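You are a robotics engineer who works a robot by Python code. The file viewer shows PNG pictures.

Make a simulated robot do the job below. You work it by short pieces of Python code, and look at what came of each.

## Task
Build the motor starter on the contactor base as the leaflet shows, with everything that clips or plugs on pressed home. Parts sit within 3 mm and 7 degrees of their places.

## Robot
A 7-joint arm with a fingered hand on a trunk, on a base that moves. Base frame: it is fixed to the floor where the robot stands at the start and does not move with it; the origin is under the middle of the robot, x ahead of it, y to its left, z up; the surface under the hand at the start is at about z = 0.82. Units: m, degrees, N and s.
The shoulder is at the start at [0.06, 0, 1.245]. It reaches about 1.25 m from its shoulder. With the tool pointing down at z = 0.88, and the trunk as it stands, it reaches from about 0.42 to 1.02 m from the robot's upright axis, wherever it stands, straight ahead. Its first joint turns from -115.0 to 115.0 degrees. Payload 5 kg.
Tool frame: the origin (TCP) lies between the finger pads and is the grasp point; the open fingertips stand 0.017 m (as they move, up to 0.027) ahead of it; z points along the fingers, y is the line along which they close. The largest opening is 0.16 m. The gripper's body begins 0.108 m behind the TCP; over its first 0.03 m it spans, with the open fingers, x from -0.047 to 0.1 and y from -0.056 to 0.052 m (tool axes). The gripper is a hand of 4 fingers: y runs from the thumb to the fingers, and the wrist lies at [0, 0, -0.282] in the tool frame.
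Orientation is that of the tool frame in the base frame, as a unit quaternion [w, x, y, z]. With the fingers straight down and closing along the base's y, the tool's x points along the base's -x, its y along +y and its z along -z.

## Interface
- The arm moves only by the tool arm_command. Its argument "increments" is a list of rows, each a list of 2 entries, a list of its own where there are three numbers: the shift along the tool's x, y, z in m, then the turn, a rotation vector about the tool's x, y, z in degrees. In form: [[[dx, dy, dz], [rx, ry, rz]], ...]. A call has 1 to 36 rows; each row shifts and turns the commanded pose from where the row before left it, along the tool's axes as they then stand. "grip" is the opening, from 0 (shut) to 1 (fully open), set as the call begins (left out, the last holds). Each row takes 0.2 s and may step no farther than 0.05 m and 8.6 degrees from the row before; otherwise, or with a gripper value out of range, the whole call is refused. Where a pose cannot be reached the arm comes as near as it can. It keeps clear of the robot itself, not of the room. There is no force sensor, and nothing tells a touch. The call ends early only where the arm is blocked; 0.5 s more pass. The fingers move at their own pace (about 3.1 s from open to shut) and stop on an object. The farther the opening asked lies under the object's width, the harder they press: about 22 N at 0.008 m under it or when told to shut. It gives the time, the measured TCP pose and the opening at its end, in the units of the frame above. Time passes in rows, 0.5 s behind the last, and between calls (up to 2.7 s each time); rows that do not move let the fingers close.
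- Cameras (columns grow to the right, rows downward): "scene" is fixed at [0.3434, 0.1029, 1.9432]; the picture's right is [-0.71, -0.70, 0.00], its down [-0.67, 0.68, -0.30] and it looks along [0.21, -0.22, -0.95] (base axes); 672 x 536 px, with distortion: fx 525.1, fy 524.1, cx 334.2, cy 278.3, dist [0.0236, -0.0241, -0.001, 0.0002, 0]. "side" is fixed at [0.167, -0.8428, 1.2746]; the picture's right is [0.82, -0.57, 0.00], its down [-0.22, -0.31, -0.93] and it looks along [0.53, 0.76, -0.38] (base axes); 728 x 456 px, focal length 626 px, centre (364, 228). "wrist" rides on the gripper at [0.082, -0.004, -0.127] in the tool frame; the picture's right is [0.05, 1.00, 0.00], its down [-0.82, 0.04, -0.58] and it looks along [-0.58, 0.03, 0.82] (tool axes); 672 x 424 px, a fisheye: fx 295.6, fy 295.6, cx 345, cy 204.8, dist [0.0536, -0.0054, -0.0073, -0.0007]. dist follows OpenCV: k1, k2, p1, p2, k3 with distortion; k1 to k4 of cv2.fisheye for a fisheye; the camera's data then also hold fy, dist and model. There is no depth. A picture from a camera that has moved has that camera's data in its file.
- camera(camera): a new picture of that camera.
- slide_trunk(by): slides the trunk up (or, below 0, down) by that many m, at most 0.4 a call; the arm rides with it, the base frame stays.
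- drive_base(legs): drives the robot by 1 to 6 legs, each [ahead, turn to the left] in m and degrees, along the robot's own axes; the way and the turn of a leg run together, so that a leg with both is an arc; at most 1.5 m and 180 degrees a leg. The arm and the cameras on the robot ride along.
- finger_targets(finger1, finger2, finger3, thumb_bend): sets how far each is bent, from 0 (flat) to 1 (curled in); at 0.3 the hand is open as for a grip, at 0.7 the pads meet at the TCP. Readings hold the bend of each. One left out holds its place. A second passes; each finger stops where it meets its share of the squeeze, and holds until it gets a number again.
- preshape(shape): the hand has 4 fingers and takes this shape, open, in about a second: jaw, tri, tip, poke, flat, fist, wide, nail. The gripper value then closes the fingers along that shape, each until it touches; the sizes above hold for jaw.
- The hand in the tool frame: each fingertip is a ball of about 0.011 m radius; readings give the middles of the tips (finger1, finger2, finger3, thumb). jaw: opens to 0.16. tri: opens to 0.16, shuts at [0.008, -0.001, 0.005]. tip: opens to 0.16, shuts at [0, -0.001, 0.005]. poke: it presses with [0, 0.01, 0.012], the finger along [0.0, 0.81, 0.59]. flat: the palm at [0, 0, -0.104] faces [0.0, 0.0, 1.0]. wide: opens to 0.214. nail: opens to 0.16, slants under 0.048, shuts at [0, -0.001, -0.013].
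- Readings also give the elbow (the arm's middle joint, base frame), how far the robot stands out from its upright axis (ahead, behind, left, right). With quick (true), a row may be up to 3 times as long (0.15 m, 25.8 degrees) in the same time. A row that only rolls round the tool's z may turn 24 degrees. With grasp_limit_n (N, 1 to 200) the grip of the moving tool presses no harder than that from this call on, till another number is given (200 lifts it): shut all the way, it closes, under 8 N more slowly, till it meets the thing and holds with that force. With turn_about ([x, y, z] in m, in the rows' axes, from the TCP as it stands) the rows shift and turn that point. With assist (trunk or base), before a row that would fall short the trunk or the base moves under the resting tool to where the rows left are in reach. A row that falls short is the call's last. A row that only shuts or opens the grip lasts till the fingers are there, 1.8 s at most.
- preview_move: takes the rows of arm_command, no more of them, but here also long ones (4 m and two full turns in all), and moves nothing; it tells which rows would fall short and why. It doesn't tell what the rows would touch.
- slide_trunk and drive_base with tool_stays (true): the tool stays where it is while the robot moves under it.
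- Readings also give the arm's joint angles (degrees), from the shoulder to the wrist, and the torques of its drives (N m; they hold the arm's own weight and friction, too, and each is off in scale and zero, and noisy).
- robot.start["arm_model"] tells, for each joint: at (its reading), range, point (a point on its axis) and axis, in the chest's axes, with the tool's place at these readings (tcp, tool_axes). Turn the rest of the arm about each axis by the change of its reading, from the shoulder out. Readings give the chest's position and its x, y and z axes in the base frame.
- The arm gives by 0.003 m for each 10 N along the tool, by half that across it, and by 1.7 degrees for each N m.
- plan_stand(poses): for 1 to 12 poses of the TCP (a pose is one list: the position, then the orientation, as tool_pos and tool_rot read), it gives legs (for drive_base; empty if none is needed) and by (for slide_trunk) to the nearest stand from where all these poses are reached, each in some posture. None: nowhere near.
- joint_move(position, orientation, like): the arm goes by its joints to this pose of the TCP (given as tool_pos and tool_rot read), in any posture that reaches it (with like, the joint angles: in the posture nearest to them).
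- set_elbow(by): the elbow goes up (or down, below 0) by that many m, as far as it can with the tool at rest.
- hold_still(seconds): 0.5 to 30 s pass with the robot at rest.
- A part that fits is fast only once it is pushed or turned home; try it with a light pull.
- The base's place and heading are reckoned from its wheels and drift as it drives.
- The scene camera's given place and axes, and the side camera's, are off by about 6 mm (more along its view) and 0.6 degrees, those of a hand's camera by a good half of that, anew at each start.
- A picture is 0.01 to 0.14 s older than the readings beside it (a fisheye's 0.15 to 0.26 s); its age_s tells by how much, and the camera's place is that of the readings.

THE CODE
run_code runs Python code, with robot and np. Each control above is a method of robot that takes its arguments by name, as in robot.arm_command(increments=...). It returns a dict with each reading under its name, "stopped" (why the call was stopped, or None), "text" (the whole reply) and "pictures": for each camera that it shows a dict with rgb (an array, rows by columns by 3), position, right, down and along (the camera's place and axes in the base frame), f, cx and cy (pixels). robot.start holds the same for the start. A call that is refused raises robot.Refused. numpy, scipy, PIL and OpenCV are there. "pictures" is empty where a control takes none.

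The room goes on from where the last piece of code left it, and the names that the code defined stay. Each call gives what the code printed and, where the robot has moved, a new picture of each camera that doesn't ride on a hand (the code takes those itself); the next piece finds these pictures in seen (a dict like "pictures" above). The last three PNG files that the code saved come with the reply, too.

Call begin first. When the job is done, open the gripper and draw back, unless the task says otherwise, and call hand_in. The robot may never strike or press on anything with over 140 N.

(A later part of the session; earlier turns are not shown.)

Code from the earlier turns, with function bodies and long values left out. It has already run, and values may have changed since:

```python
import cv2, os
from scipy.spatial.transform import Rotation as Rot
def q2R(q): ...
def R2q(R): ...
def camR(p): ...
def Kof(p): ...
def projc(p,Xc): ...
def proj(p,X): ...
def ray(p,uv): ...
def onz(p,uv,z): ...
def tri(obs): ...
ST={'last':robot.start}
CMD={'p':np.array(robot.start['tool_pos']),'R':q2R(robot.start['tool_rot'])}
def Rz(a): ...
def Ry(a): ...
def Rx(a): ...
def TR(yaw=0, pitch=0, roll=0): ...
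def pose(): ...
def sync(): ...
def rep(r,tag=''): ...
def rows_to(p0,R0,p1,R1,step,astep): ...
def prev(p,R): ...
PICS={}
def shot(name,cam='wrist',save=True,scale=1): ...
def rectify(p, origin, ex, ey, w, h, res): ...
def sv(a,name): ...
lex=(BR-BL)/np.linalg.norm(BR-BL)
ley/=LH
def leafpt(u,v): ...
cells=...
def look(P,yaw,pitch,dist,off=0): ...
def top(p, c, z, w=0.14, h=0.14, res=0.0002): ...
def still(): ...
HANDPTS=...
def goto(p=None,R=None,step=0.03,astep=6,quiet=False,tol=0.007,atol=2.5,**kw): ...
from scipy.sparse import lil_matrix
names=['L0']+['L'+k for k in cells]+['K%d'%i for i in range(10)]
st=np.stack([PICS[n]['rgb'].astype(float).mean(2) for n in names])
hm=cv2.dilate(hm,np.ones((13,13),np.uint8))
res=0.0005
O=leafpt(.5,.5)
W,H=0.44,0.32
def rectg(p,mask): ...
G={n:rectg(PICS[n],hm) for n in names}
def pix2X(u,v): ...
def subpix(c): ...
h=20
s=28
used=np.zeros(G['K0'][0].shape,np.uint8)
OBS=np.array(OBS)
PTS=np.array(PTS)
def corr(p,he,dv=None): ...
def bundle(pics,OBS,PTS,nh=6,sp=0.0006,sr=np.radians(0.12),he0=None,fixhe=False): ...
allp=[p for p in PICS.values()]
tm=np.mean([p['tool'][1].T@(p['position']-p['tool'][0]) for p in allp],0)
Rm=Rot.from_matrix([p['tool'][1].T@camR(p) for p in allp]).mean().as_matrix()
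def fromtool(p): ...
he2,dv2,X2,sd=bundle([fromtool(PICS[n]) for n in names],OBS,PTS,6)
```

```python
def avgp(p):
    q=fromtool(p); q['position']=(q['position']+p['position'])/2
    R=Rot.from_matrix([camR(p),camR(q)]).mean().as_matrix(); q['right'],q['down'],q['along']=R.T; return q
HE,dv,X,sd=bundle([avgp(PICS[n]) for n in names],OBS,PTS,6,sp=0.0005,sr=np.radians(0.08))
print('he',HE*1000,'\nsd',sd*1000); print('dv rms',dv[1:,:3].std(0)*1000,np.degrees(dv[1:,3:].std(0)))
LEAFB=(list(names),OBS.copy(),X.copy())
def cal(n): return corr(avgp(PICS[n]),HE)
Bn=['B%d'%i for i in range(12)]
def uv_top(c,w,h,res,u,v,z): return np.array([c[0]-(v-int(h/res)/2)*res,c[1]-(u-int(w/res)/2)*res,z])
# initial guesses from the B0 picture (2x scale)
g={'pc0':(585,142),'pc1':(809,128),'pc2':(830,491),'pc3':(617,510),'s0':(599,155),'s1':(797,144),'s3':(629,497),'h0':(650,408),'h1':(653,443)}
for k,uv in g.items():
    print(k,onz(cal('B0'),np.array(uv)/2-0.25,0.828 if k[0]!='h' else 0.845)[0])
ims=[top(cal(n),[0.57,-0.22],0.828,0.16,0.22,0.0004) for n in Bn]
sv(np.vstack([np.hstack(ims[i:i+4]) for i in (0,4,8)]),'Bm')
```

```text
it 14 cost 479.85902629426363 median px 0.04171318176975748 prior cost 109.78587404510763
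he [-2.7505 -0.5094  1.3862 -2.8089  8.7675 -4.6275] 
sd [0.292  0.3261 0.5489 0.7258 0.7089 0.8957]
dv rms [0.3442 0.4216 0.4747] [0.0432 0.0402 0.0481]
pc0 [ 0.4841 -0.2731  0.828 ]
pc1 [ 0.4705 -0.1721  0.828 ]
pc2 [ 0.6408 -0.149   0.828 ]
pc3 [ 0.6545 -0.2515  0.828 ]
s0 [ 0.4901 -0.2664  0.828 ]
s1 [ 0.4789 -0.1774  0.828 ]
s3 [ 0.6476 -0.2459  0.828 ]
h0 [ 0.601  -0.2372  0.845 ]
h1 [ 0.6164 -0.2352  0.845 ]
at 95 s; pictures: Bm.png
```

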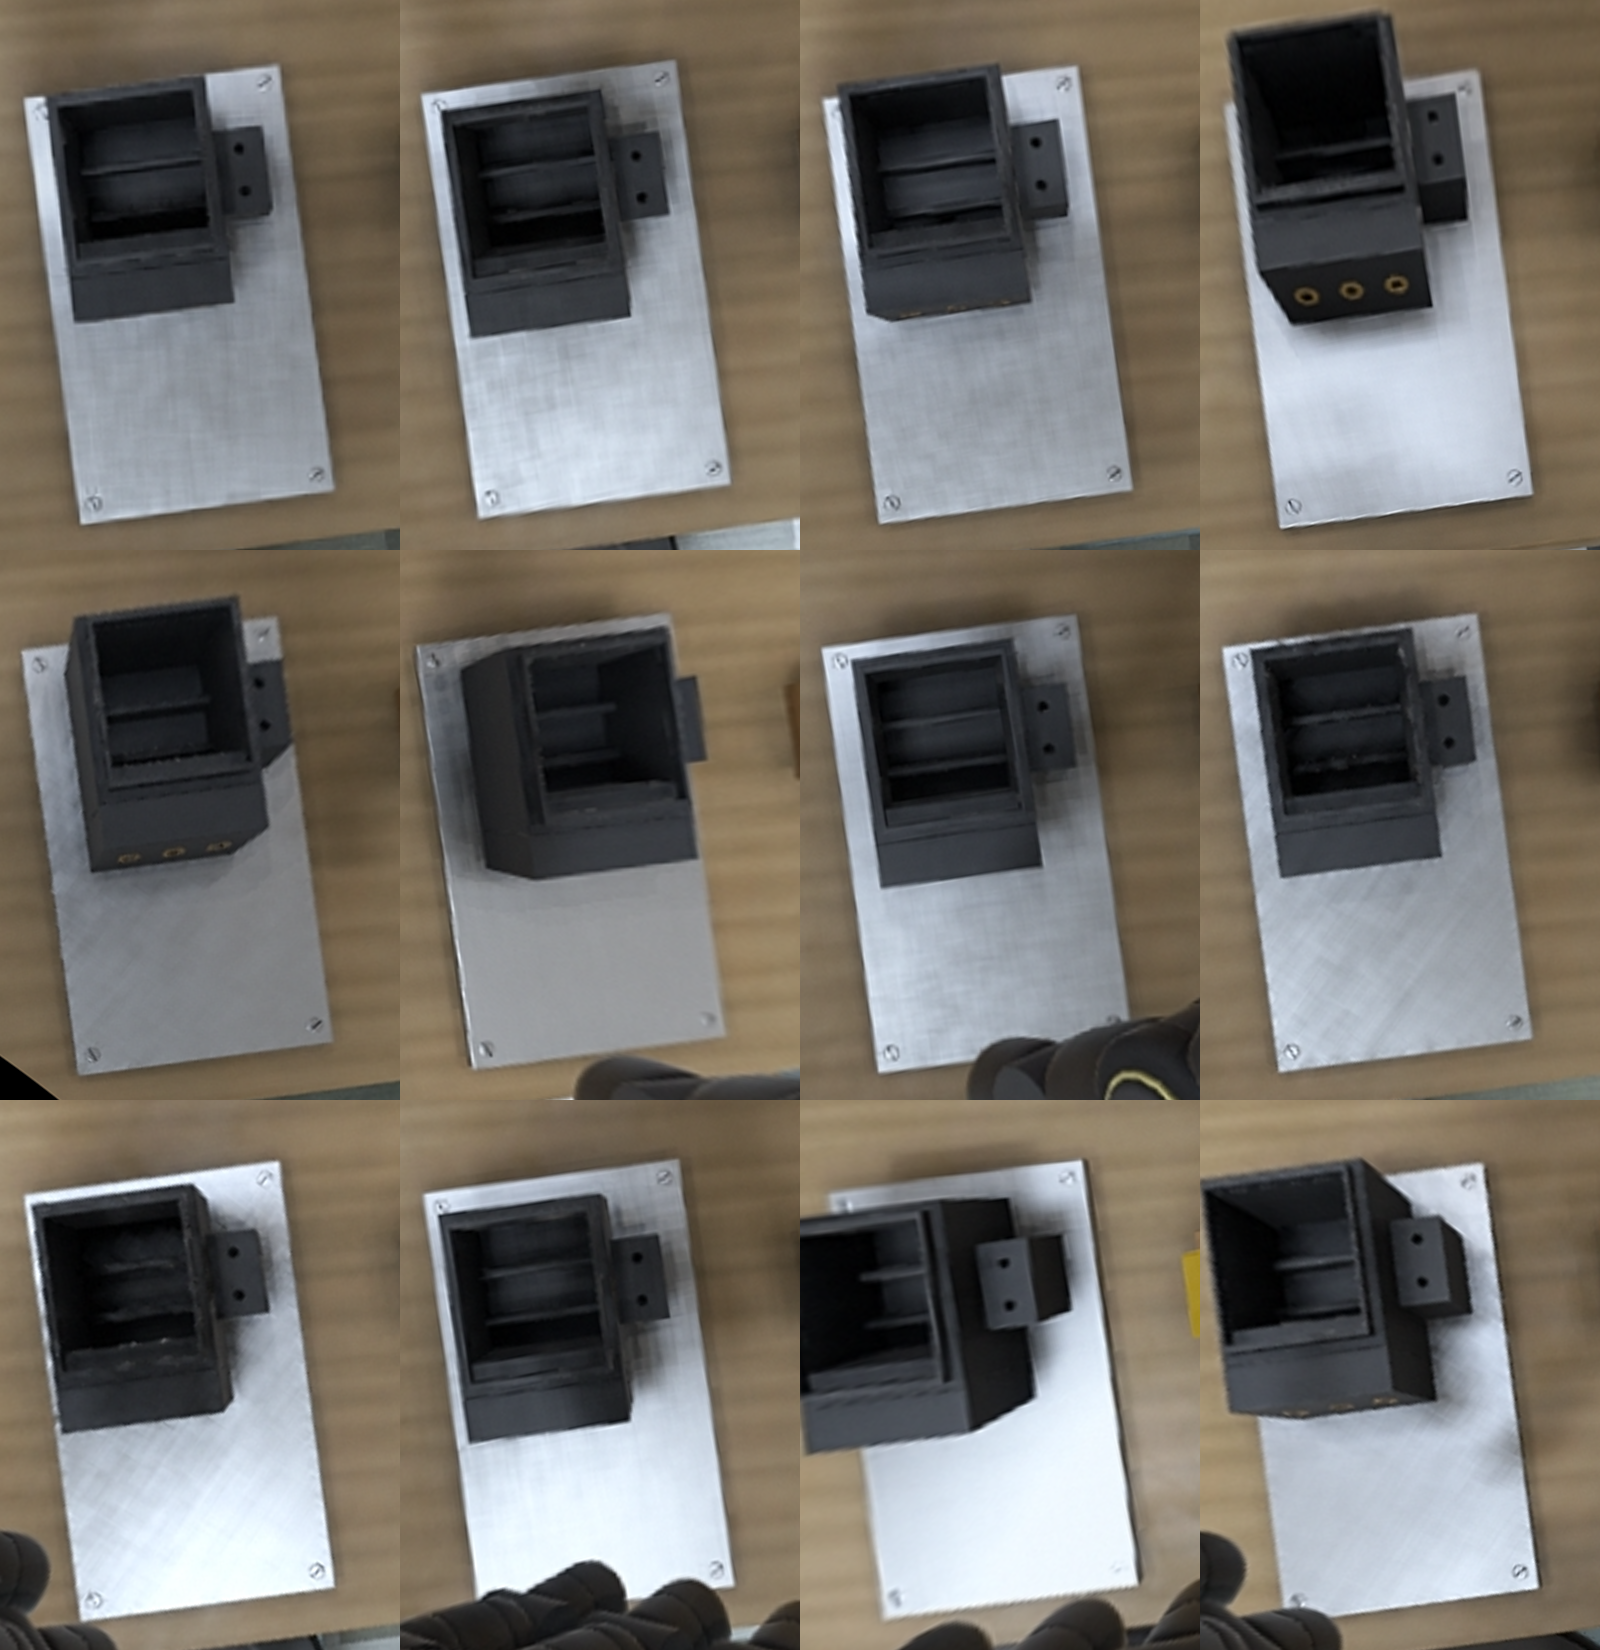

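```python
from scipy.ndimage import map_coordinates
def box(x0,x1,y0,y1,z0,z1,T=None,use=True): return dict(lo=np.array([x0,y0,z0])*1e-3,hi=np.array([x1,y1,z1])*1e-3,T=T,use=use)
def frame(x,y,z,yaw,pitch=0,roll=0): return (Rz(yaw)@Ry(pitch)@Rx(roll),np.array([x,y,z])*1e-3)
EDG=[(a,s1,s2) for a in range(3) for s1 in(0,1) for s2 in(0,1)]
def edge_pts(b,e,t):
    a,s1,s2=e; o=[i for i in range(3) if i!=a]; P=np.zeros((len(t),3))
    P[:,a]=b['lo'][a]+(b['hi'][a]-b['lo'][a])*t; P[:,o[0]]=(b['hi'] if s1 else b['lo'])[o[0]]; P[:,o[1]]=(b['hi'] if s2 else b['lo'])[o[1]]
    return P@b['T'][0].T+b['T'][1]
def occluded(P,c,boxes,eps=0.0003):
    oc=np.zeros(len(P),bool)
    for b in boxes:
        R,t=b['T']; p=(P-t)@R; d=(c-t)@R-p; d=np.where(abs(d)<1e-12,1e-12,d)
        t0=(b['lo']+eps-p)/d; t1=(b['hi']-eps-p)/d
        tn=np.minimum(t0,t1).max(1); tf=np.maximum(t0,t1).min(1); oc|=(tf>np.maximum(tn,0))&(tn<1)
    return oc
def vis_edges(p,boxes,sp=0.002,mask=None):
    out=[];c=p['position']
    for bi,b in enumerate(boxes):
        if b['use'] is False: continue
        cl=(c-b['T'][1])@b['T'][0]
        for e in EDG:
            if callable(b['use']) and not b['use'](e): continue
            a,s1,s2=e; o=[i for i in range(3) if i!=a]
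            f=[(cl[o[k]]>b['hi'][o[k]]) if s else (cl[o[k]]<b['lo'][o[k]]) for k,s in enumerate((s1,s2))]
            if not any(f): continue
            L=b['hi'][a]-b['lo'][a]; n=int((L-0.002)/sp)
            if n<1: continue
            t=(0.001+(np.arange(n)+0.5)/n*(L-0.002))/L; P=edge_pts(b,e,t); ok=~occluded(P,c,boxes)
            uv=proj(p,P); h,w=p['rgb'].shape[:2]; ok&=(uv[:,0]>4)&(uv[:,0]<w-5)&(uv[:,1]>4)&(uv[:,1]<h-5)
            if mask is not None: ok[ok]&=mask[uv[ok,1].astype(int),uv[ok,0].astype(int)]==0
            if ok.any(): out.append((bi,e,t[ok],not all(f)))
    return out
def feat(p):
    if 'feat' not in p:
        a=p['rgb'].astype(np.float32); p['feat']=cv2.GaussianBlur(a,(0,0),0.6)
    return p['feat']
def match_edges(p,boxes,rng,mask=None,thr=5,sil=False):
    F=feat(p); res=[]; s=np.arange(-rng-0.5,rng+0.51,0.25)
    for bi,e,t,issil in vis_edges(p,boxes,mask=mask):
        if sil and not issil: continue
        b=boxes[bi]; uv=proj(p,edge_pts(b,e,t)); d=proj(p,edge_pts(b,e,t+0.01))-uv; d/=np.linalg.norm(d,axis=1)[:,None]+1e-12; n=np.c_[-d[:,1],d[:,0]]
        pr=0
        for k in(-1,0,1):
            Q=uv[:,None]+n[:,None]*s[None,:,None]+d[:,None]*k
            pr=pr+np.stack([map_coordinates(F[...,ch],[Q[...,1],Q[...,0]],order=1,mode='nearest') for ch in range(3)],-1)/3
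        g=np.linalg.norm(pr[:,4:]-pr[:,:-4],axis=2)/np.sqrt(3); ss=s[2:-2]
        j=g.argmax(1); i=np.arange(len(t)); ok=(j>0)&(j<len(ss)-1)&(g[i,j]>thr); j=np.clip(j,1,len(ss)-2)
        off=ss[j]+0.25*0.5*(g[i,j-1]-g[i,j+1])/(g[i,j-1]-2*g[i,j]+g[i,j+1]-1e-9)
        if ok.any(): res.append((bi,e,t[ok],(uv+n*off[:,None])[ok],n[ok],np.minimum(g[i,j][ok]/15,1)))
    return res
def pert(p,dv):
    return corr(p,np.zeros(6),dv)
def fit(model,par,free,views,rngs=(4,3,2,1.5,1.5),freeviews=False,masks=None,prior=None,thr=5,sp=0.0005,sr=0.07,sil=False,verbose=True):
    par=dict(par); nv=len(views); nf=len(free)
    for v in views: feat(v)
    x=np.r_[[par[k] for k in free],np.zeros(6*nv if freeviews else 0)]; x0=x.copy()
    sc=np.r_[[1e-3]*3,[np.pi/180]*3]
    def unpack(x):
        q=dict(par); q.update(zip(free,x[:nf]))
        return q,([pert(v,x[nf+6*j:nf+6*j+6]*sc) for j,v in enumerate(views)] if freeviews else views)
    pw=np.array([1/(prior or {}).get(k,5) for k in free])
    for rng in rngs:
        q,vs=unpack(x); B=model(q)
        M=[match_edges(v,B,rng,None if masks is None else masks[j],thr,sil) for j,v in enumerate(vs)]
        UV=[np.vstack([m[3] for m in Mj]) if Mj else np.zeros((0,2)) for Mj in M]; NN=[np.vstack([m[4] for m in Mj]) if Mj else np.zeros((0,2)) for Mj in M]; WW=[np.hstack([m[5] for m in Mj]) if Mj else np.zeros(0) for Mj in M]
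        def pts(q):
            B=model(q); return [np.vstack([edge_pts(B[m[0]],m[1],m[2]) for m in Mj]) if Mj else np.zeros((0,3)) for Mj in M]
        def rv(v,P,j): return ((proj(v,P)-UV[j])*NN[j]).sum(1) if len(P) else np.zeros(0)
        ofs=np.r_[0,np.cumsum([len(w) for w in WW])]; Wt=np.hstack(WW)
        for it in range(3):
            q,vs=unpack(x); P=pts(q); r0=np.hstack([rv(vs[j],P[j],j) for j in range(nv)]); J=np.zeros((len(r0),len(x)))
            for i,k in enumerate(free):
                q2=dict(q);q2[k]+=0.01;P2=pts(q2); J[:,i]=(np.hstack([rv(vs[j],P2[j],j) for j in range(nv)])-r0)/0.01
            if freeviews:
                for j in range(nv):
                    for a in range(6):
                        d=x[nf+6*j:nf+6*j+6].copy(); d[a]+=0.01
                        J[ofs[j]:ofs[j+1],nf+6*j+a]=(rv(pert(views[j],d*sc),P[j],j)-r0[ofs[j]:ofs[j+1]])/0.01
            w=Wt/(1+(r0/(0.3*rng))**2)/0.6**2
            PW=np.r_[pw,np.tile(np.r_[[1e-3/sp]*3,[1/sr]*3],nv) if freeviews else []]**2
            A=J.T@(J*w[:,None])+np.diag(PW); x=x-np.linalg.solve(A,J.T@(w*r0)+PW*(x-x0))
    q,vs=unpack(x); sd=np.sqrt(np.diag(np.linalg.inv(A)))
    if verbose: print('n',len(r0),'med|r|',round(float(np.median(abs(r0))),2),' '.join('%s=%.2f(%.2f)'%(k,q[k],sd[i]) for i,k in enumerate(free)))
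    return q,vs
def gam(a,g): return (255*(a/255.)**g).astype(np.uint8)
def overlay(p,boxes,c,size=0.12,out=500,g=0.7,col=(0,255,0),mask=None,pts=None):
    # virtual pinhole view aimed at c, z up
    c=np.array(c,float); al=c-p['position']; D=np.linalg.norm(al); al/=D
    rt=np.cross(al,[0,0,1.]) if abs(al[2])<0.95 else -np.array(p['right']); rt=rt-al*(rt@al); rt/=np.linalg.norm(rt); dn=np.cross(al,rt)
    im=gam(rectify(p,c,rt,dn,size*1.0001,size*1.0001,size/out),g).copy()
    def pj(P):
        d=P-p['position']; return np.c_[d@rt,d@dn]/(d@al)[:,None]*D/(size/out)+out/2
    for bi,e,t,s in vis_edges(p,boxes,sp=0.0012,mask=mask):
        for u,v in pj(edge_pts(boxes[bi],e,t)): cv2.circle(im,(int(u*16),int(v*16)),8,boxes[bi].get('col',col),-1,cv2.LINE_AA,4)
    if pts is not None:
        for u,v in pj(np.atleast_2d(pts)): cv2.circle(im,(int(u*16),int(v*16)),30,(255,0,0),-1,cv2.LINE_AA,4)
    return im
def grid(ims,nc):
    ims=list(ims)+[ims[0]*0]*((-len(ims))%nc); return np.vstack([np.hstack(ims[i:i+nc]) for i in range(0,len(ims),nc)])
HM_OPEN=hm
def mbase(q):
    T=frame(q['x'],q['y'],q['z'],q['yaw'])  # origin: slot centre on the plate's top
    return [box(q['px0'],q['px1'],q['py0'],q['py1'],-q['pt'],0,T),
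            box(q['bx0'],q['bx1'],-q['bw'],q['bw'],0,q['bh'],T),
            box(-q['sl'],q['sl'],q['sy'],-q['bw'],0,q['sh'],T),
            box(-q['rx'],q['rx'],-q['ry'],q['ry'],q['bh'],q['rh'],T,use=False)]
pb=dict(x=603,y=-200,z=827,yaw=7.7,px0=-124,px1=47,py0=-58,py1=44,pt=3,bx0=-42,bx1=32,bw=28,bh=30,sl=15,sy=-44,sh=18,rx=28,ry=25,rh=33)
V=[cal(n) for n in Bn]
sv(grid([overlay(V[i],mbase(pb),[0.60,-0.21,0.845],0.13) for i in (1,3,4,5,10,11)],3),'o')
```

```text
at 95 s; pictures: o.png
```

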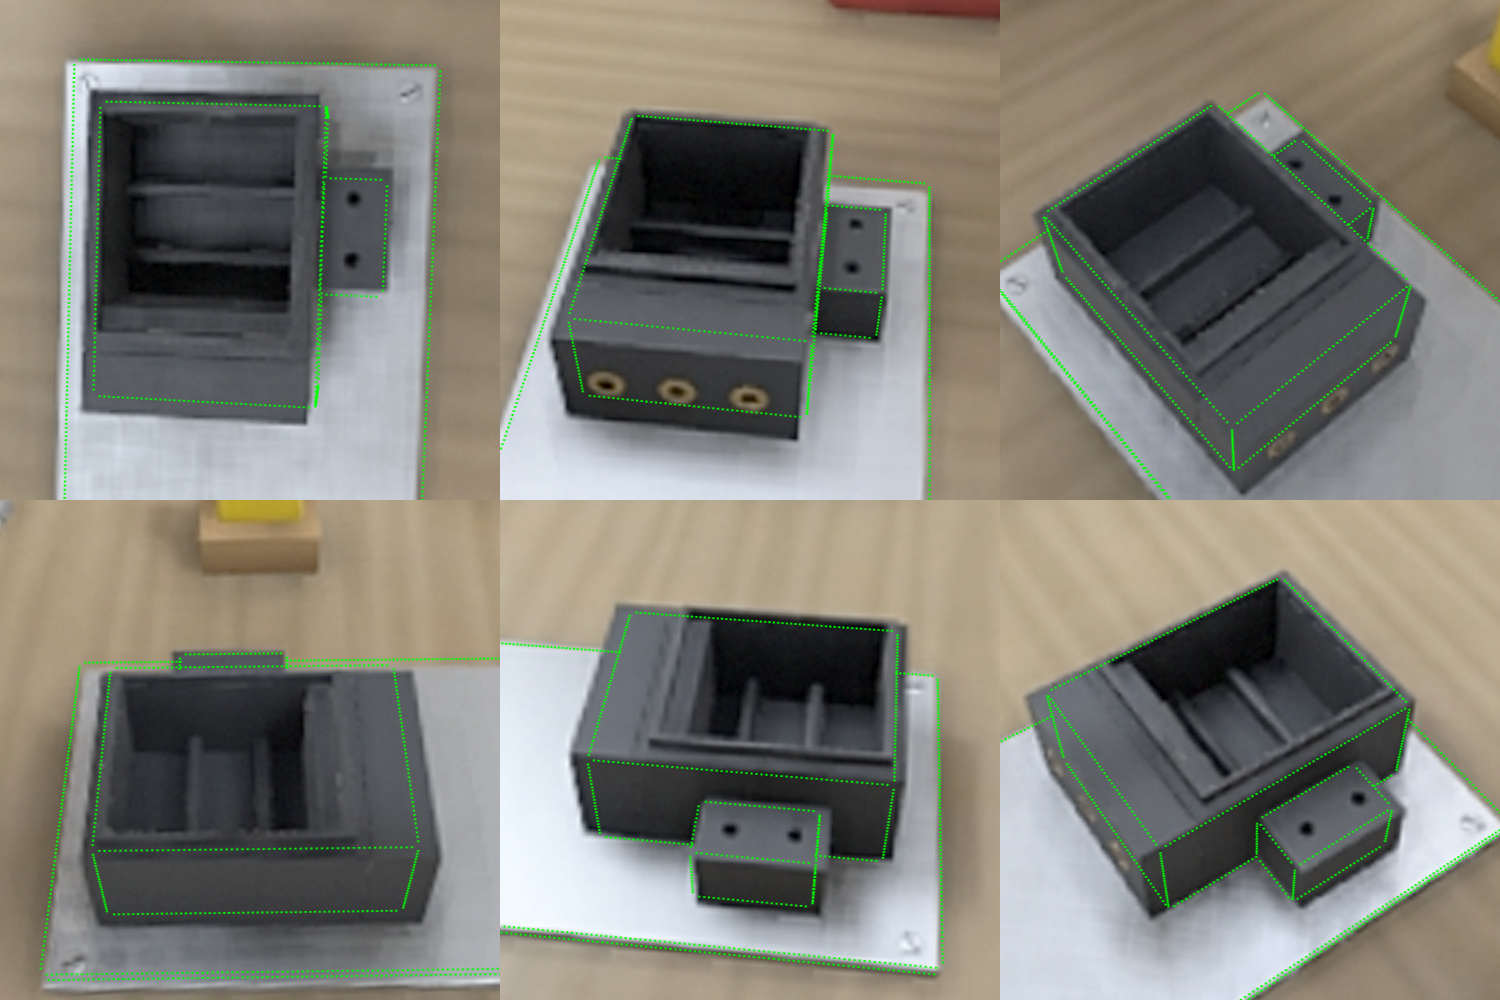

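```python
def mbase(q):
    T=frame(q['x'],q['y'],q['z'],q['yaw'])
    return [box(q['px0'],q['px1'],q['py0'],q['py1'],-q['pt'],0,T),
            box(q['bx0'],q['bx1'],-q['bw'],q['bw'],0,q['bh'],T),
            box(-q['sl'],q['sl'],q['sy'],-q['bw'],0,q['sh'],T),
            box(-q['rx'],q['rx'],-q['ry'],q['ry'],q['bh'],q['rh'],T,use=False)]
pb=dict(x=604,y=-198,z=825,yaw=7.7,px0=-125,px1=46,py0=-60,py1=44,pt=3,bx0=-47,bx1=33,bw=28.5,bh=31,sl=16,sy=-47,sh=20,rx=29,ry=25,rh=35)
fr=['x','y','z','yaw','px0','px1','py0','py1','pt','bx0','bx1','bw','bh','sl','sy','sh']
pb,VB=fit(mbase,pb,fr,V,rngs=(4,3,3,2,2,1.5,1.5),freeviews=True,masks=[hm]*12,prior={'pt':0.5})
sv(grid([overlay(VB[i],mbase(pb),[0.60,-0.21,0.845],0.13) for i in (1,3,4,5,10,11)],3),'o')
print(np.array([(a['position']-b['position'])*1000 for a,b in zip(VB,V)]).round(1))
TB=frame(pb['x'],pb['y'],pb['z'],pb['yaw'])
def B2W(x,y,z): return TB[0]@np.array([x,y,z])*1e-3+TB[1]
def W2B(P): return (np.array(P)-TB[1])@TB[0]*1000
def topB(p,c,z,w=80,res=0.16,g=0.5,tick=True):
    im=gam(rectify(p,B2W(c[0],c[1],z),-TB[0][:,1],-TB[0][:,0],w*1.0001e-3,w*1.0001e-3,res*1e-3),g).copy()
    n=im.shape[0]
    if tick:
        for k in range(-int(w/2)//5*5,int(w/2)+1,5):
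            a=int(round(n/2+k/res)); L=n if k==0 else (14 if k%10==0 else 7)
            im[max(a,0):a+1,:L:2]=(255,255,0); im[:L:2,max(a,0):a+1]=(255,255,0)
    return im
sv(grid([topB(VB[i],(0,0),35) for i in (1,6,9,2,5,10)],3),'o2')
```

```text
n 5990 med|r| 0.16 x=604.23(0.16) y=-197.91(0.16) z=824.49(0.38) yaw=7.57(0.02) px0=-129.65(0.19) px1=44.48(0.09) py0=-59.40(0.09) py1=44.57(0.07) pt=0.35(0.10) bx0=-48.91(0.09) bx1=32.74(0.07) bw=28.82(0.05) bh=32.13(0.09) sl=15.89(0.05) sy=-47.81(0.08) sh=19.86(0.12)
[[ 0.7  0.4  0.2]
 [-0.4 -0.7  0.7]
 [ 0.2 -0.2  0.3]
 [ 0.3 -0.4  0. ]
 [ 0.2  0.5 -0.3]
 [-0.3  0.2  0.4]
 [ 0.6 -0.   0. ]
 [ 0.5 -0.1  0.1]
 [-0.2  0.2 -0.3]
 [-0.3  0.1 -0.3]
 [-0.5 -0.3 -0.6]
 [-0.3  0.  -0.3]]
at 95 s; pictures: o.png, o2.png
```

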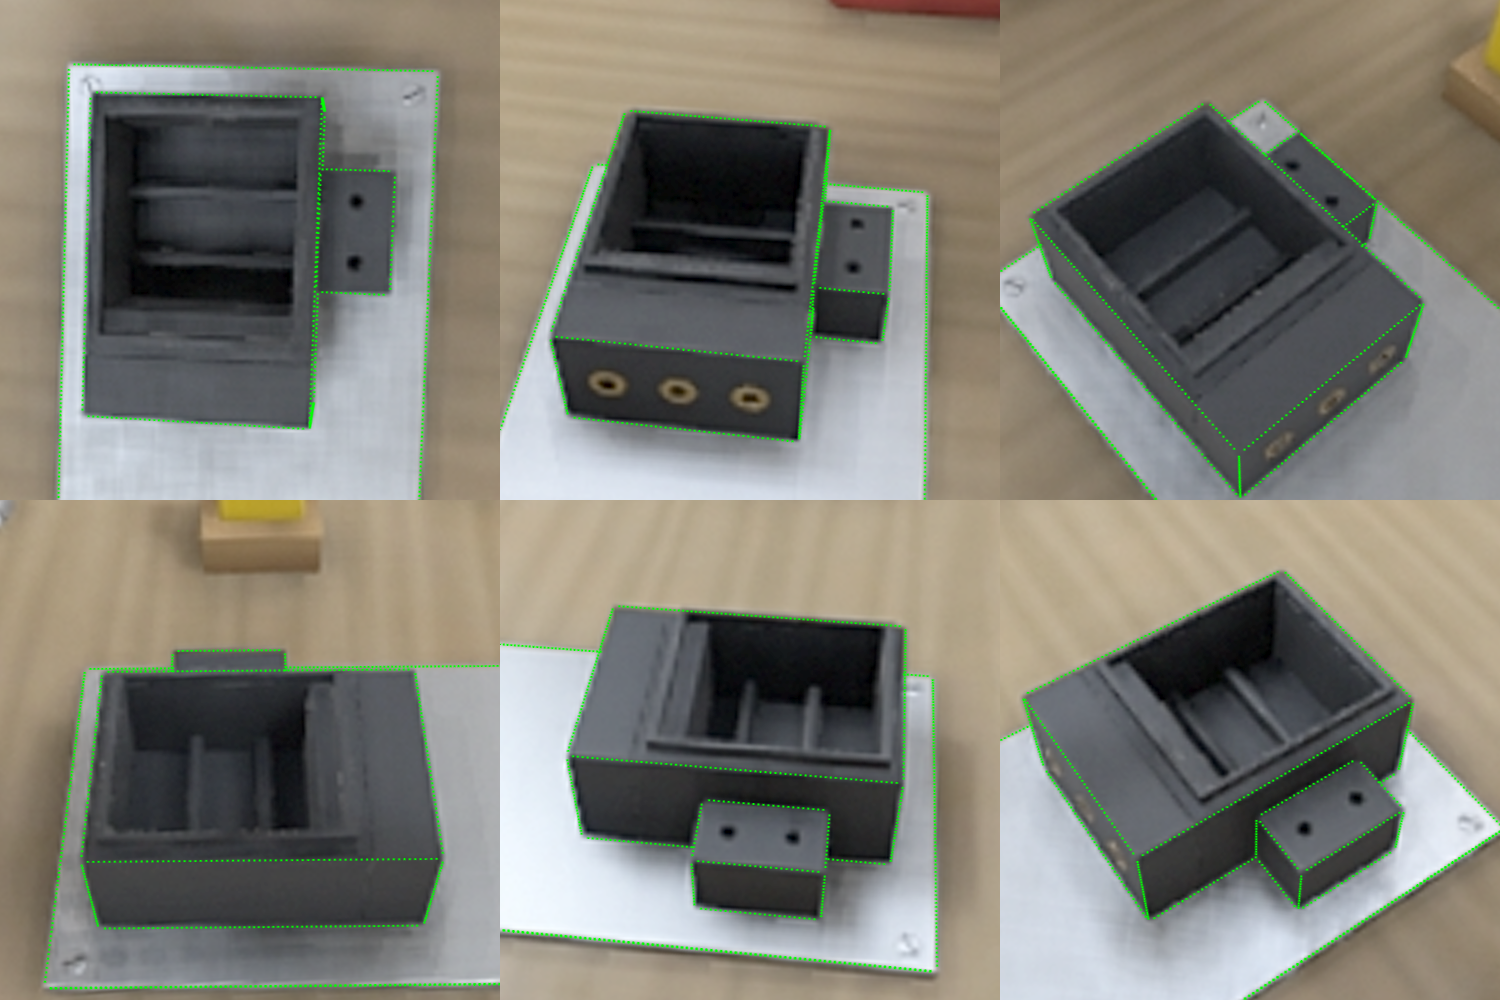

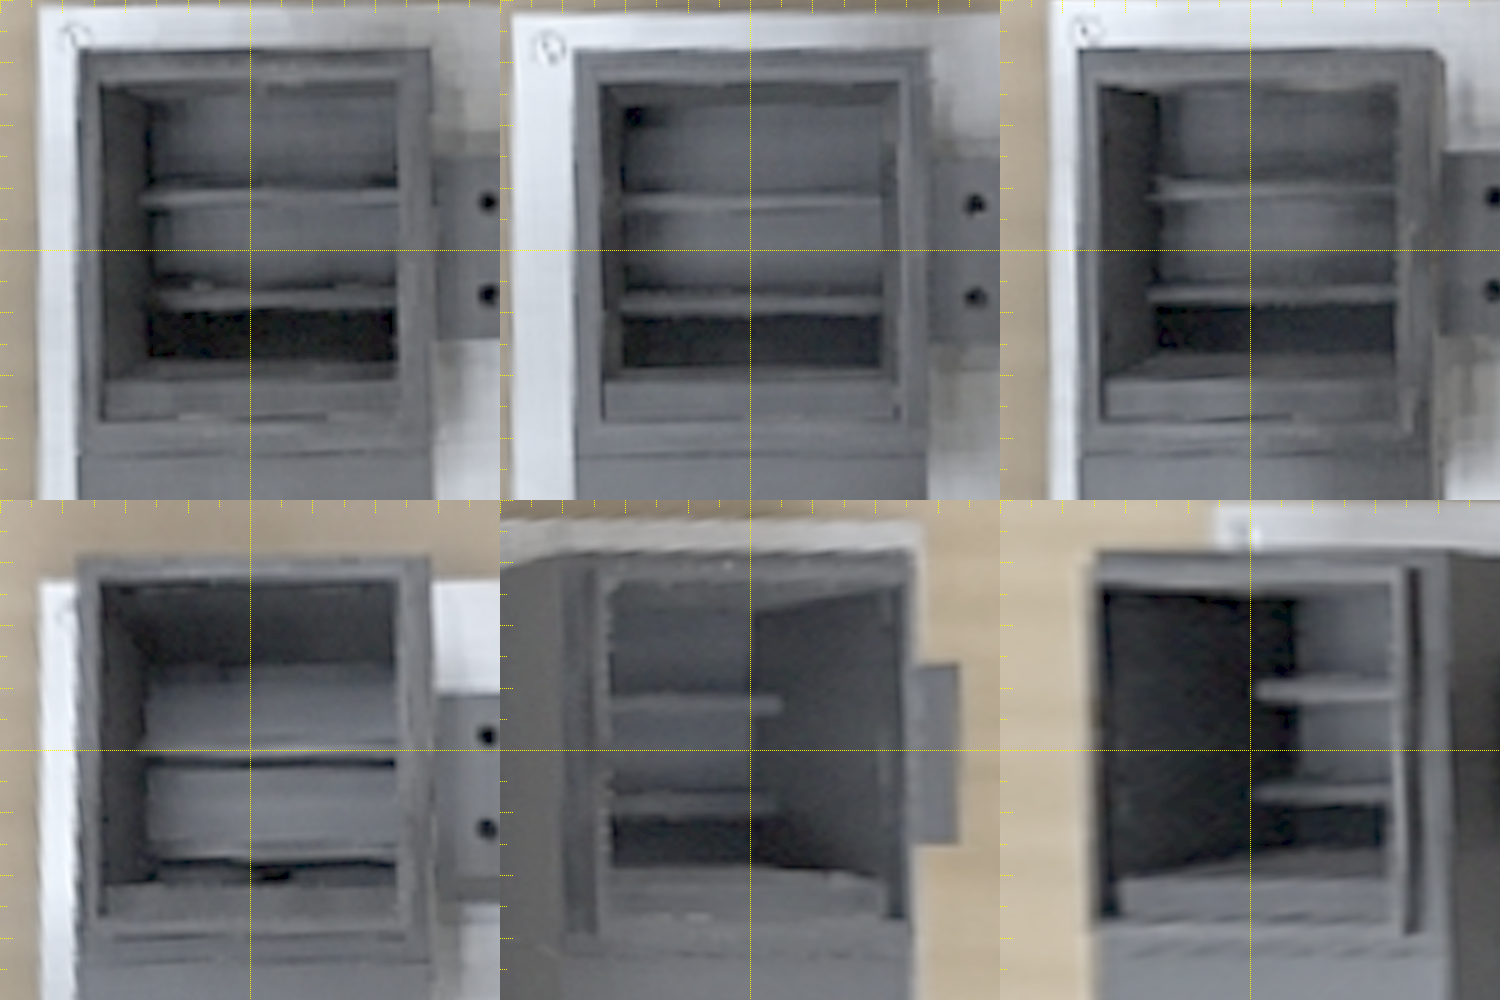

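```python
topE=lambda e:(e[0]!=2 and e[2]==1)
def mbase2(q):
    T=TB
    return [box(q['bx0'],-q['ix0'],-q['bw'],q['bw'],0,q['bh'],T,False),box(q['ix'],q['bx1'],-q['bw'],q['bw'],0,q['bh'],T,False),
            box(q['bx0'],q['bx1'],q['iy'],q['bw'],0,q['bh'],T,False),box(q['bx0'],q['bx1'],-q['bw'],-q['iy'],0,q['bh'],T,False),
            box(q['ix'],q['rx'],-q['ry'],q['ry'],q['bh'],q['rh'],T,topE),box(-q['rx'],-q['ix'],-q['ry'],q['ry'],q['bh'],q['rh'],T,topE),
            box(-q['rx'],q['rx'],q['iy'],q['ry'],q['bh'],q['rh'],T,topE),box(-q['rx'],q['rx'],-q['ry'],-q['iy'],q['bh'],q['rh'],T,topE),
            box(q['rc']+q['rs'],q['rc']+q['rs']+q['rt'],-q['iy'],q['iy'],4,q['rz'],T,topE),box(q['rc']-q['rs']-q['rt'],q['rc']-q['rs'],-q['iy'],q['iy'],4,q['rz'],T,topE)]
p2=dict(pb); p2.update(ix=26.7,ix0=21,iy=23.6,rx=29.5,ry=26,rh=35,rc=0,rs=7.8,rt=3,rz=10)
p2,_=fit(mbase2,p2,['ix','iy','rx','ry','rh','rc','rs','rt','rz'],VB,rngs=(2,1.5,1.5,1,1),thr=2)
sv(grid([topB(VB[i],(0,0),p2['rz']) for i in (1,6,9,2,5,10)],3),'o2')
def survey(tag,C,views,minz=0.90):
    out=[]
    for i,(y,pt,d) in enumerate(views):
        P,R=look(C,y,pt,d)
        while (HANDPTS@R.T+P)[:,2].min()<minz: d+=0.005; P,R=look(C,y,pt,d)
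        goto(P,R,astep=8,quiet=True); still(); n='%s%d'%(tag,i); shot(n,save=False); out.append(n)
    return out
goto([0.55,-0.33,1.02],TR(7,0))
Cc=np.array([0.515,-0.365,0.835])
cn=survey('core',Cc,[(15,-30,0.2),(15,5,0.2),(60,0,0.2),(105,10,0.2),(105,-30,0.2),(-30,-10,0.2)],minz=0.89)
goto(CMD['p']+[0,0,0.05])
sv(grid([overlay(cal(n),[],Cc,0.08) for n in cn],3),'o')
```

```text
n 2736 med|r| 0.25 ix=27.00(0.04) iy=23.82(0.03) rx=29.50(0.04) ry=23.83(0.03) rh=36.68(0.05) rc=-0.32(0.04) rs=7.81(0.05) rt=2.58(0.07) rz=11.98(0.15)
 t 96.6 pos [ 0.5505 -0.3299  1.0195] err mm [ 0.5  0.1 -0.5] rot err [ 0.34  0.14 -0.  ] w 0.1599 stop None
STOPPED/SHORT t: 105.4
tool_pos: [0.5252, -0.4424, 0.9154]
tool_rot: [-0.037, 0.709, -0.703, -0.049]
gripper_width: 0.1599
shape: jaw
bend: [0.3, 0.3, 0.3, 0.3]
fingertips: [[0.0304, 0.0901, 0.0054], [0.0008, 0.0902, 0.0069], [-0.0305, 0.0897, 0.0065], [0.0003, -0.0919, 0.0045]]
joint angles: [93.8, 92.2, 86.2, 102.1, -86.0, 86.8, -172.5]
joint torques: [0.93, -52.81, 26.67, 1.69, 0.23, 0.21, 0.08]
elbow: [0.0686, -0.4967, 1.2226]
out of reach, approached as far as the arm can: row 5 (row 5: joint 7 at its end (1 is at the shoulder); short by 0.011 m and 7.0 degrees)
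joints allow a turn about the tool's z of: [360.0, 0.0]
trunk travel left (down, up): [-0.6, 0.39]
robot x, y, heading: [0.0023, -0.0021, -0.2]
stands out: [0.634, 0.31, 0.35, 0.578]
chest position: [0.0004, 0.0009, 1.2444]
chest axes: [[1.0, 0.0, -0.0001], [0.0, 1.0, 0.0002], [0.0001, -0.0002, 1.0]]
Traceback (most recent call last):
  File "code16", line 22, in <module>
    cn=survey('core',Cc,[(15,-30,0.2),(15,5,0.2),(60,0,0.2),(105,10,0.2),(105,-30,0.2),(-30,-10,0.2)],minz=0.89)
  File "code16", line 18, in survey
    goto(P,R,astep=8,quiet=True); still(); n='%s%d'%(tag,i); shot(n,save=False); out.append(n)
    ~~~~^^^^^^^^^^^^^^^^^^^^^^^^
  File "code8", line 14, in goto
    print('STOPPED/SHORT',r['text']); sync(); raise RuntimeError('stopped')
                                              ^^^^^^^^^^^^^^^^^^^^^^^^^^^^^
RuntimeError: stopped
at 105 s; pictures: scene, side, o2.png
```

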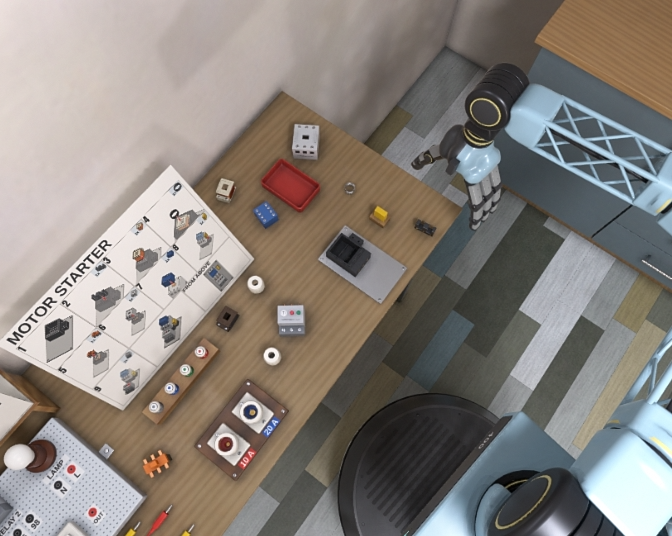

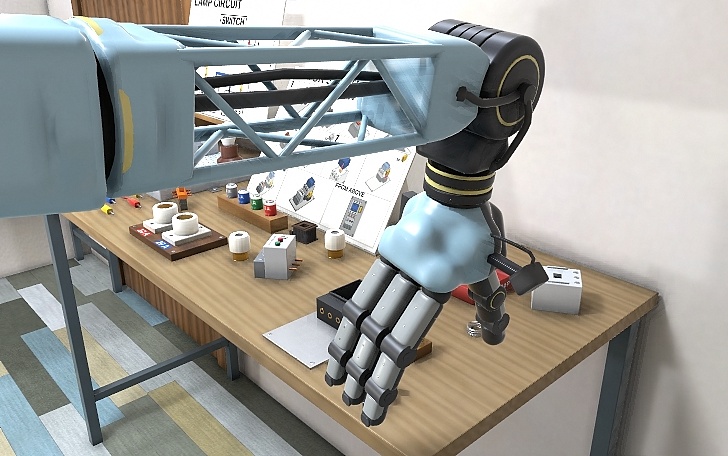

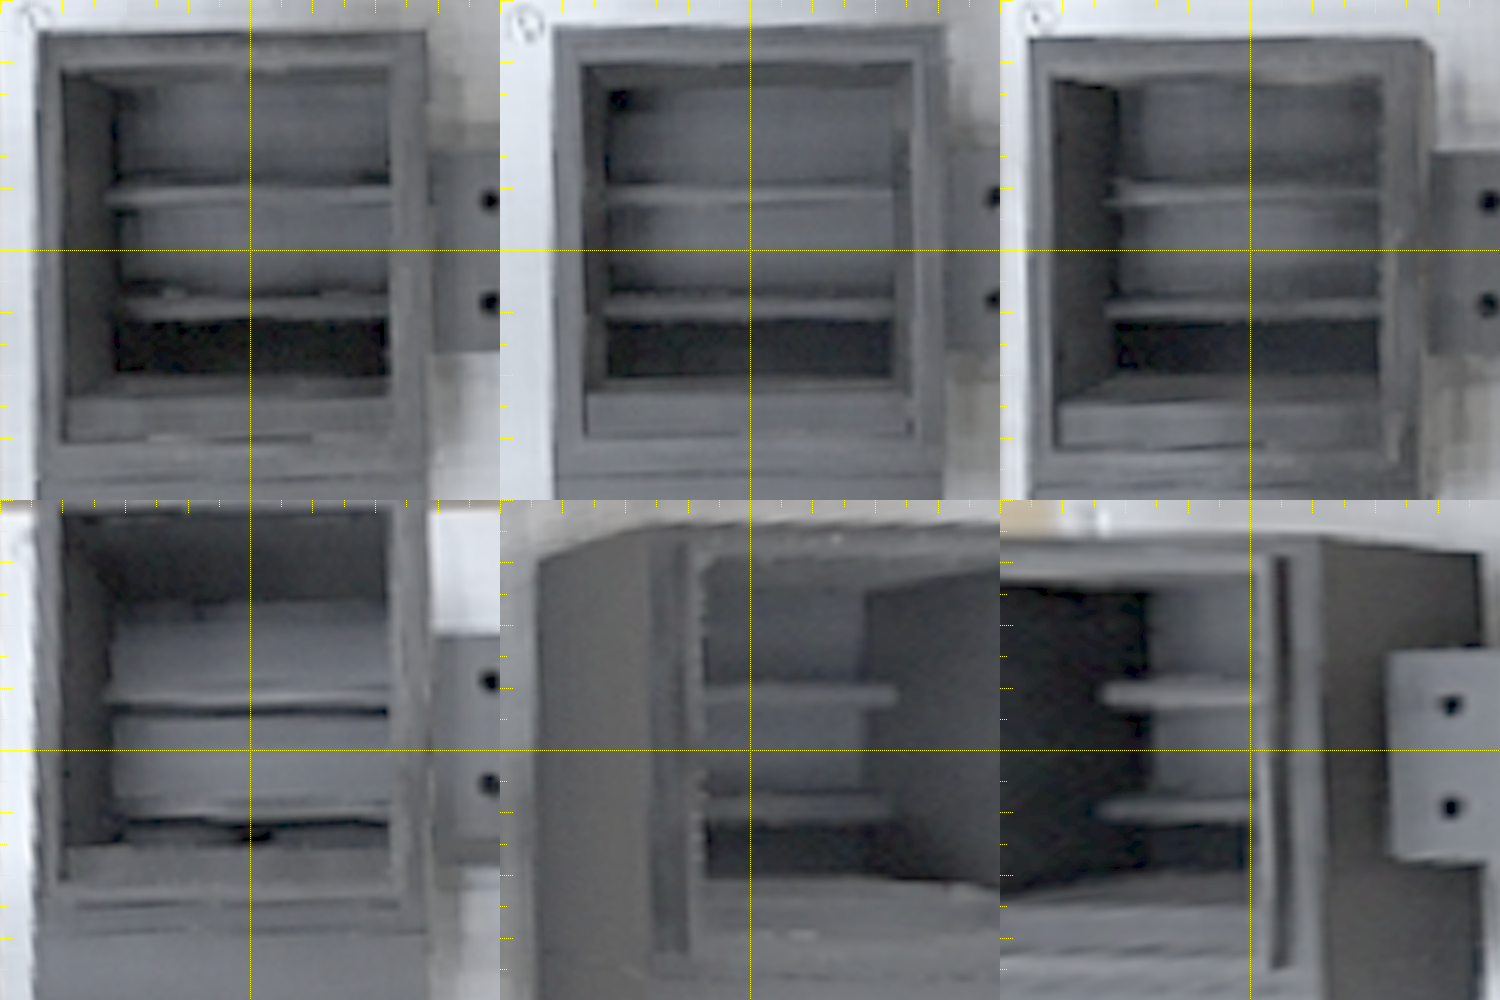

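```python
goto(CMD['p']+[0,0.02,0.05]); goto([0.53,-0.36,0.97],TR(0,0))
r=robot.set_elbow(by=0.4); ST['last']=r; print(r['joint angles'],r['elbow']); rep(r)
for i,v in enumerate([(-30,-10,0.2),(-75,10,0.2),(-75,-30,0.2)]):
    P,R=look(Cc,*v[:2],0.225); print((HANDPTS@R.T+P)[:,2].min())
cn=['core0','core1','core2']+survey('coreb',Cc,[(-30,-10,0.2),(-75,10,0.2),(-75,-30,0.2)],minz=0.895)
goto(CMD['p']+[0,0,0.05]); print(ST['last']['joint angles'],ST['last']['elbow'])
sv(grid([overlay(cal(n),[],Cc,0.08) for n in cn],3),'o')
```

```text
t 106.3 pos [ 0.5258 -0.4222  0.9652] err mm [ 0.6  0.2 -0.2] rot err [-0.08 -0.09  0.16] w 0.1599 stop None
 t 109.9 pos [ 0.5299 -0.3587  0.9692] err mm [-0.1  1.3 -0.8] rot err [ 0.    0.11 -0.11] w 0.1599 stop None
[49.8, 35.6, 15.4, 114.6, -17.2, 32.0, -112.4] [0.2801, -0.239, 1.6244]
 t 114.2 pos [ 0.5299 -0.3588  0.9691] err mm [-0.1  1.2 -0.9] rot err [0. 0. 0.] w 0.1599 stop None
0.8736402575861587
0.8570146105794846
0.8682405014917822
 t 121.7 pos [ 0.5056 -0.3497  0.9865] err mm [-1.8  0.9 -1.3] rot err [-0.31 -0.21 -0.24] w 0.1599 stop None
[46.1, 43.0, 1.2, 100.1, 15.2, 63.9, -69.9] [0.3197, -0.27, 1.5757]
at 122 s; pictures: scene, side, o.png
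```

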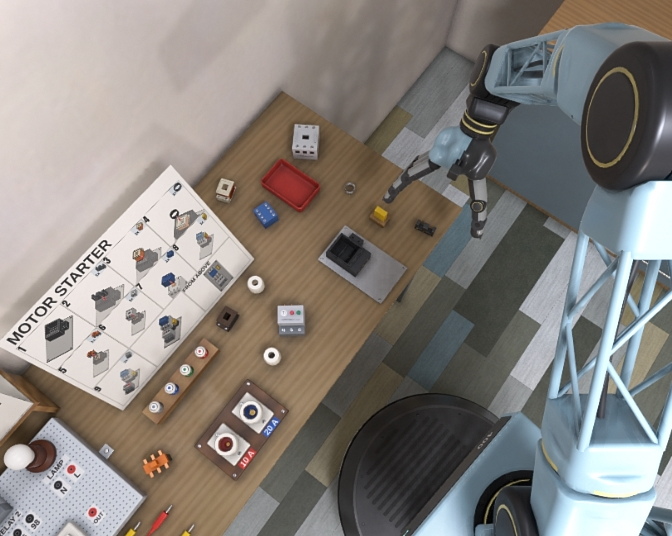

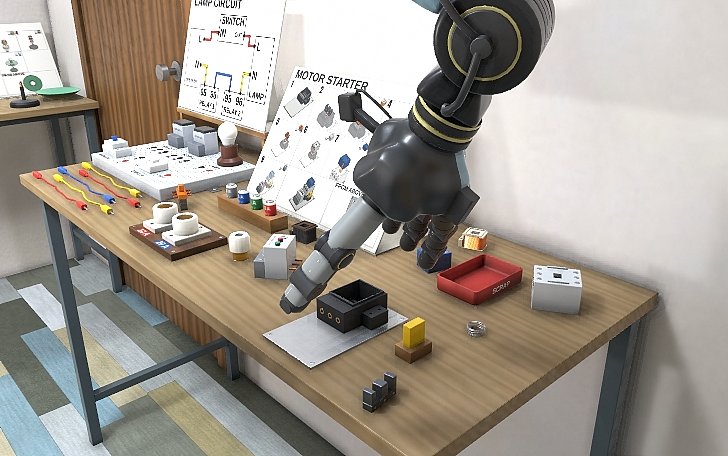

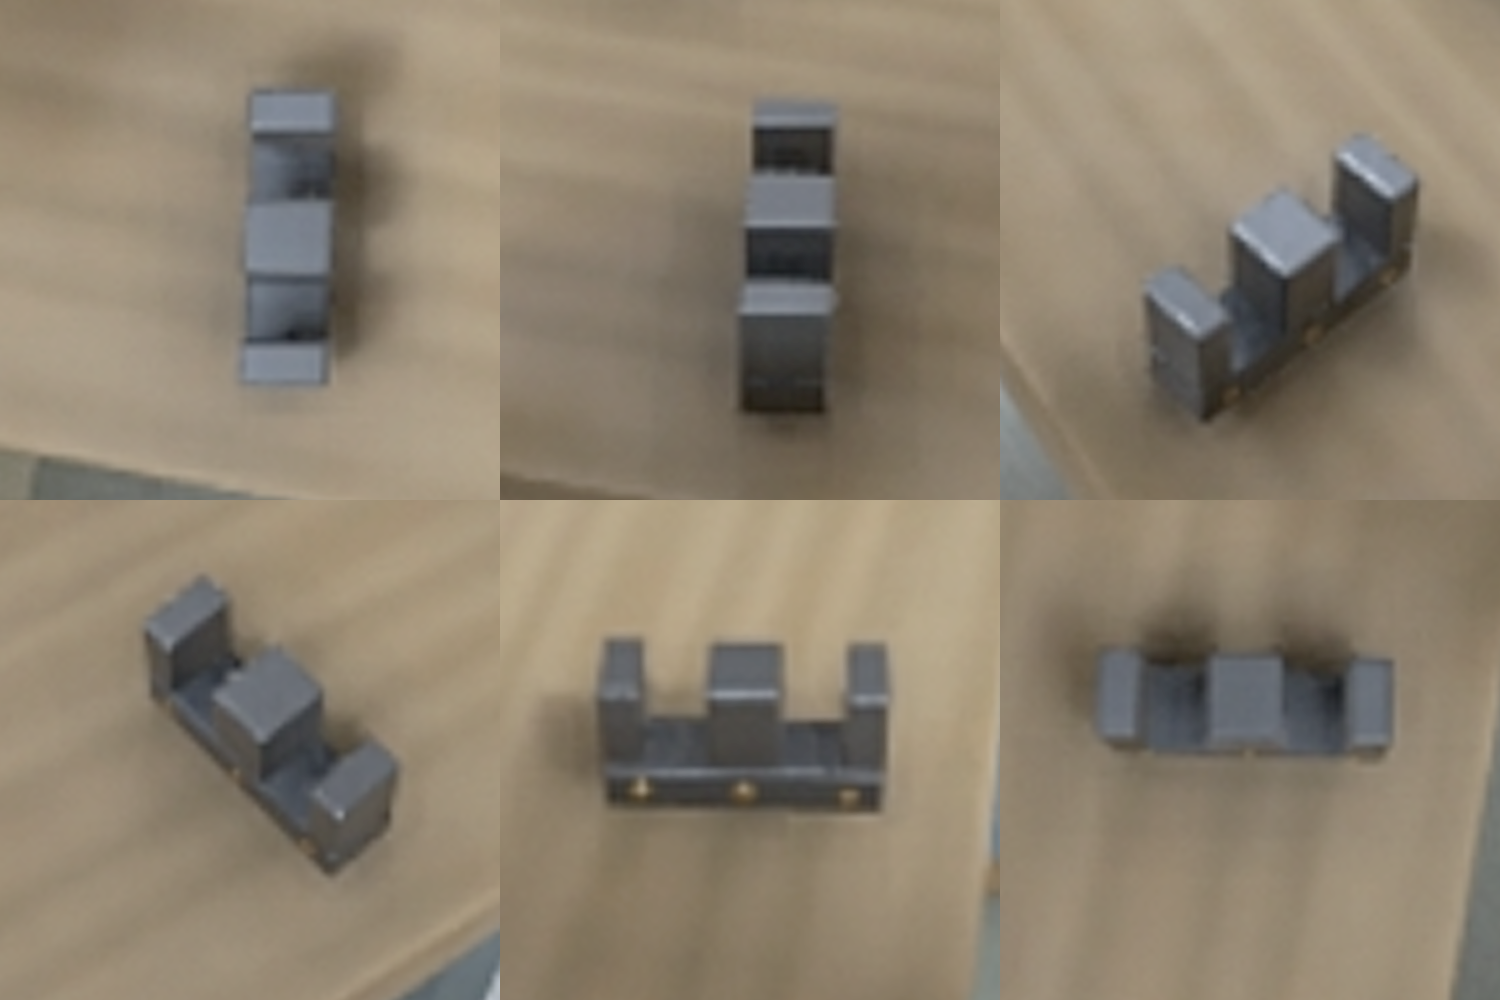

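```python
def mcore(q):
    T=q.get('T') or frame(q['x'],q['y'],q['z'],q['yaw'],q.get('pitch',0),q.get('roll',0))
    L,w=q['L'],q['w']
    return [box(-L,L,-w,w,0,q['h0'],T),box(-q['c'],q['c'],-w,w,q['h0'],q['h'],T),box(q['o'],L,-w,w,q['h0'],q['h'],T),box(-L,-q['o'],-w,w,q['h0'],q['h'],T)]
pc=dict(x=515,y=-371,z=822,yaw=15,L=22,w=6.5,h0=9,h=29,c=5.5,o=16)
Vc=[cal(n) for n in cn]
pc,Vc2=fit(mcore,pc,list(pc),Vc,rngs=(4,3,2,2,1.5,1.5),freeviews=True)
sv(grid([overlay(v,mcore(pc),Cc,0.08) for v in Vc2],3),'o')
goto([0.53,-0.34,1.0],TR(-75,0))
for shp in ('tip','nail','tri'):
    r=robot.preshape(shape=shp); ST['last']=r; print(shp,r['fingertips'],r['gripper_width'])
    for g in (0.3,0.15):
        r=robot.arm_command(increments=[[[0,0,0],[0,0,0]]]*3,grip=g); r=robot.hold_still(seconds=2); ST['last']=r; print(g,r['fingertips'],r['gripper_width'],r['bend'])
    shot('h_'+shp,save=False); shot('s_'+shp,'side',save=False)
sv(grid([np.hstack([PICS['h_'+s]['rgb'],cv2.resize(PICS['s_'+s]['rgb'][50:350,250:550],(424,424),interpolation=cv2.INTER_CUBIC)]) for s in ('tip','nail','tri')],1),'h')
```

```text
n 786 med|r| 0.29 x=517.91(0.26) y=-370.56(0.23) z=820.60(0.53) yaw=15.58(0.15) L=22.69(0.08) w=6.67(0.05) h0=8.40(0.25) h=25.35(0.23) c=5.64(0.07) o=16.31(0.07)
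 t 123.1 pos [ 0.5289 -0.34    0.9982] err mm [-1.1  0.  -1.8] rot err [ 0.06 -0.48 -0.37] w 0.1599 stop None
tip [[0.0292, 0.1205, -0.012], [0.0008, 0.0902, 0.0069], [-0.0305, 0.1206, -0.0122], [0.0011, -0.0925, 0.0038]] 0.1599
0.3 [[0.0305, 0.1248, -0.0146], [0.0002, 0.0343, 0.0062], [-0.0305, 0.1252, -0.0152], [0.0003, -0.037, 0.0037]] 0.0483 [0.01, 0.58, 0.01, 0.58]
0.15 [[0.0299, 0.122, -0.0117], [0.0007, 0.022, 0.006], [-0.0304, 0.1218, -0.0123], [0.0006, -0.0243, 0.0045]] 0.0226 [0.03, 0.64, 0.03, 0.65]
nail [[0.0299, 0.122, -0.0117], [-0.0004, 0.0883, 0.0069], [-0.0304, 0.1218, -0.0123], [-0.0009, -0.0889, 0.0053]] 0.1598
0.3 [[0.0296, 0.1221, -0.0122], [0.0004, 0.0341, -0.0123], [-0.0301, 0.122, -0.0113], [-0.0003, -0.0366, -0.0142]] 0.048 [0.03, 0.62, 0.03, 0.45]
0.15 [[0.0305, 0.1244, -0.0136], [-0.0005, 0.0223, -0.0117], [-0.0304, 0.1243, -0.0133], [0.0, -0.0243, -0.0141]] 0.0242 [0.02, 0.7, 0.02, 0.54]
tri [[0.0298, 0.0921, 0.0062], [0.0002, 0.0881, 0.0069], [-0.0304, 0.1243, -0.0133], [0.0008, -0.0894, 0.0052]] 0.1584
0.3 [[0.0298, 0.0337, 0.0061], [0.0001, 0.0347, 0.007], [-0.0302, 0.1208, -0.0119], [0.0005, -0.0369, 0.0043]] 0.0488 [0.58, 0.58, 0.03, 0.57]
0.15 [[0.0305, 0.022, 0.0065], [0.0002, 0.0234, 0.0064], [-0.0306, 0.125, -0.0153], [-0.0003, -0.0239, 0.0048]] 0.0238 [0.64, 0.64, 0.02, 0.64]
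at 152 s; pictures: scene, side, o.png, h.png
```

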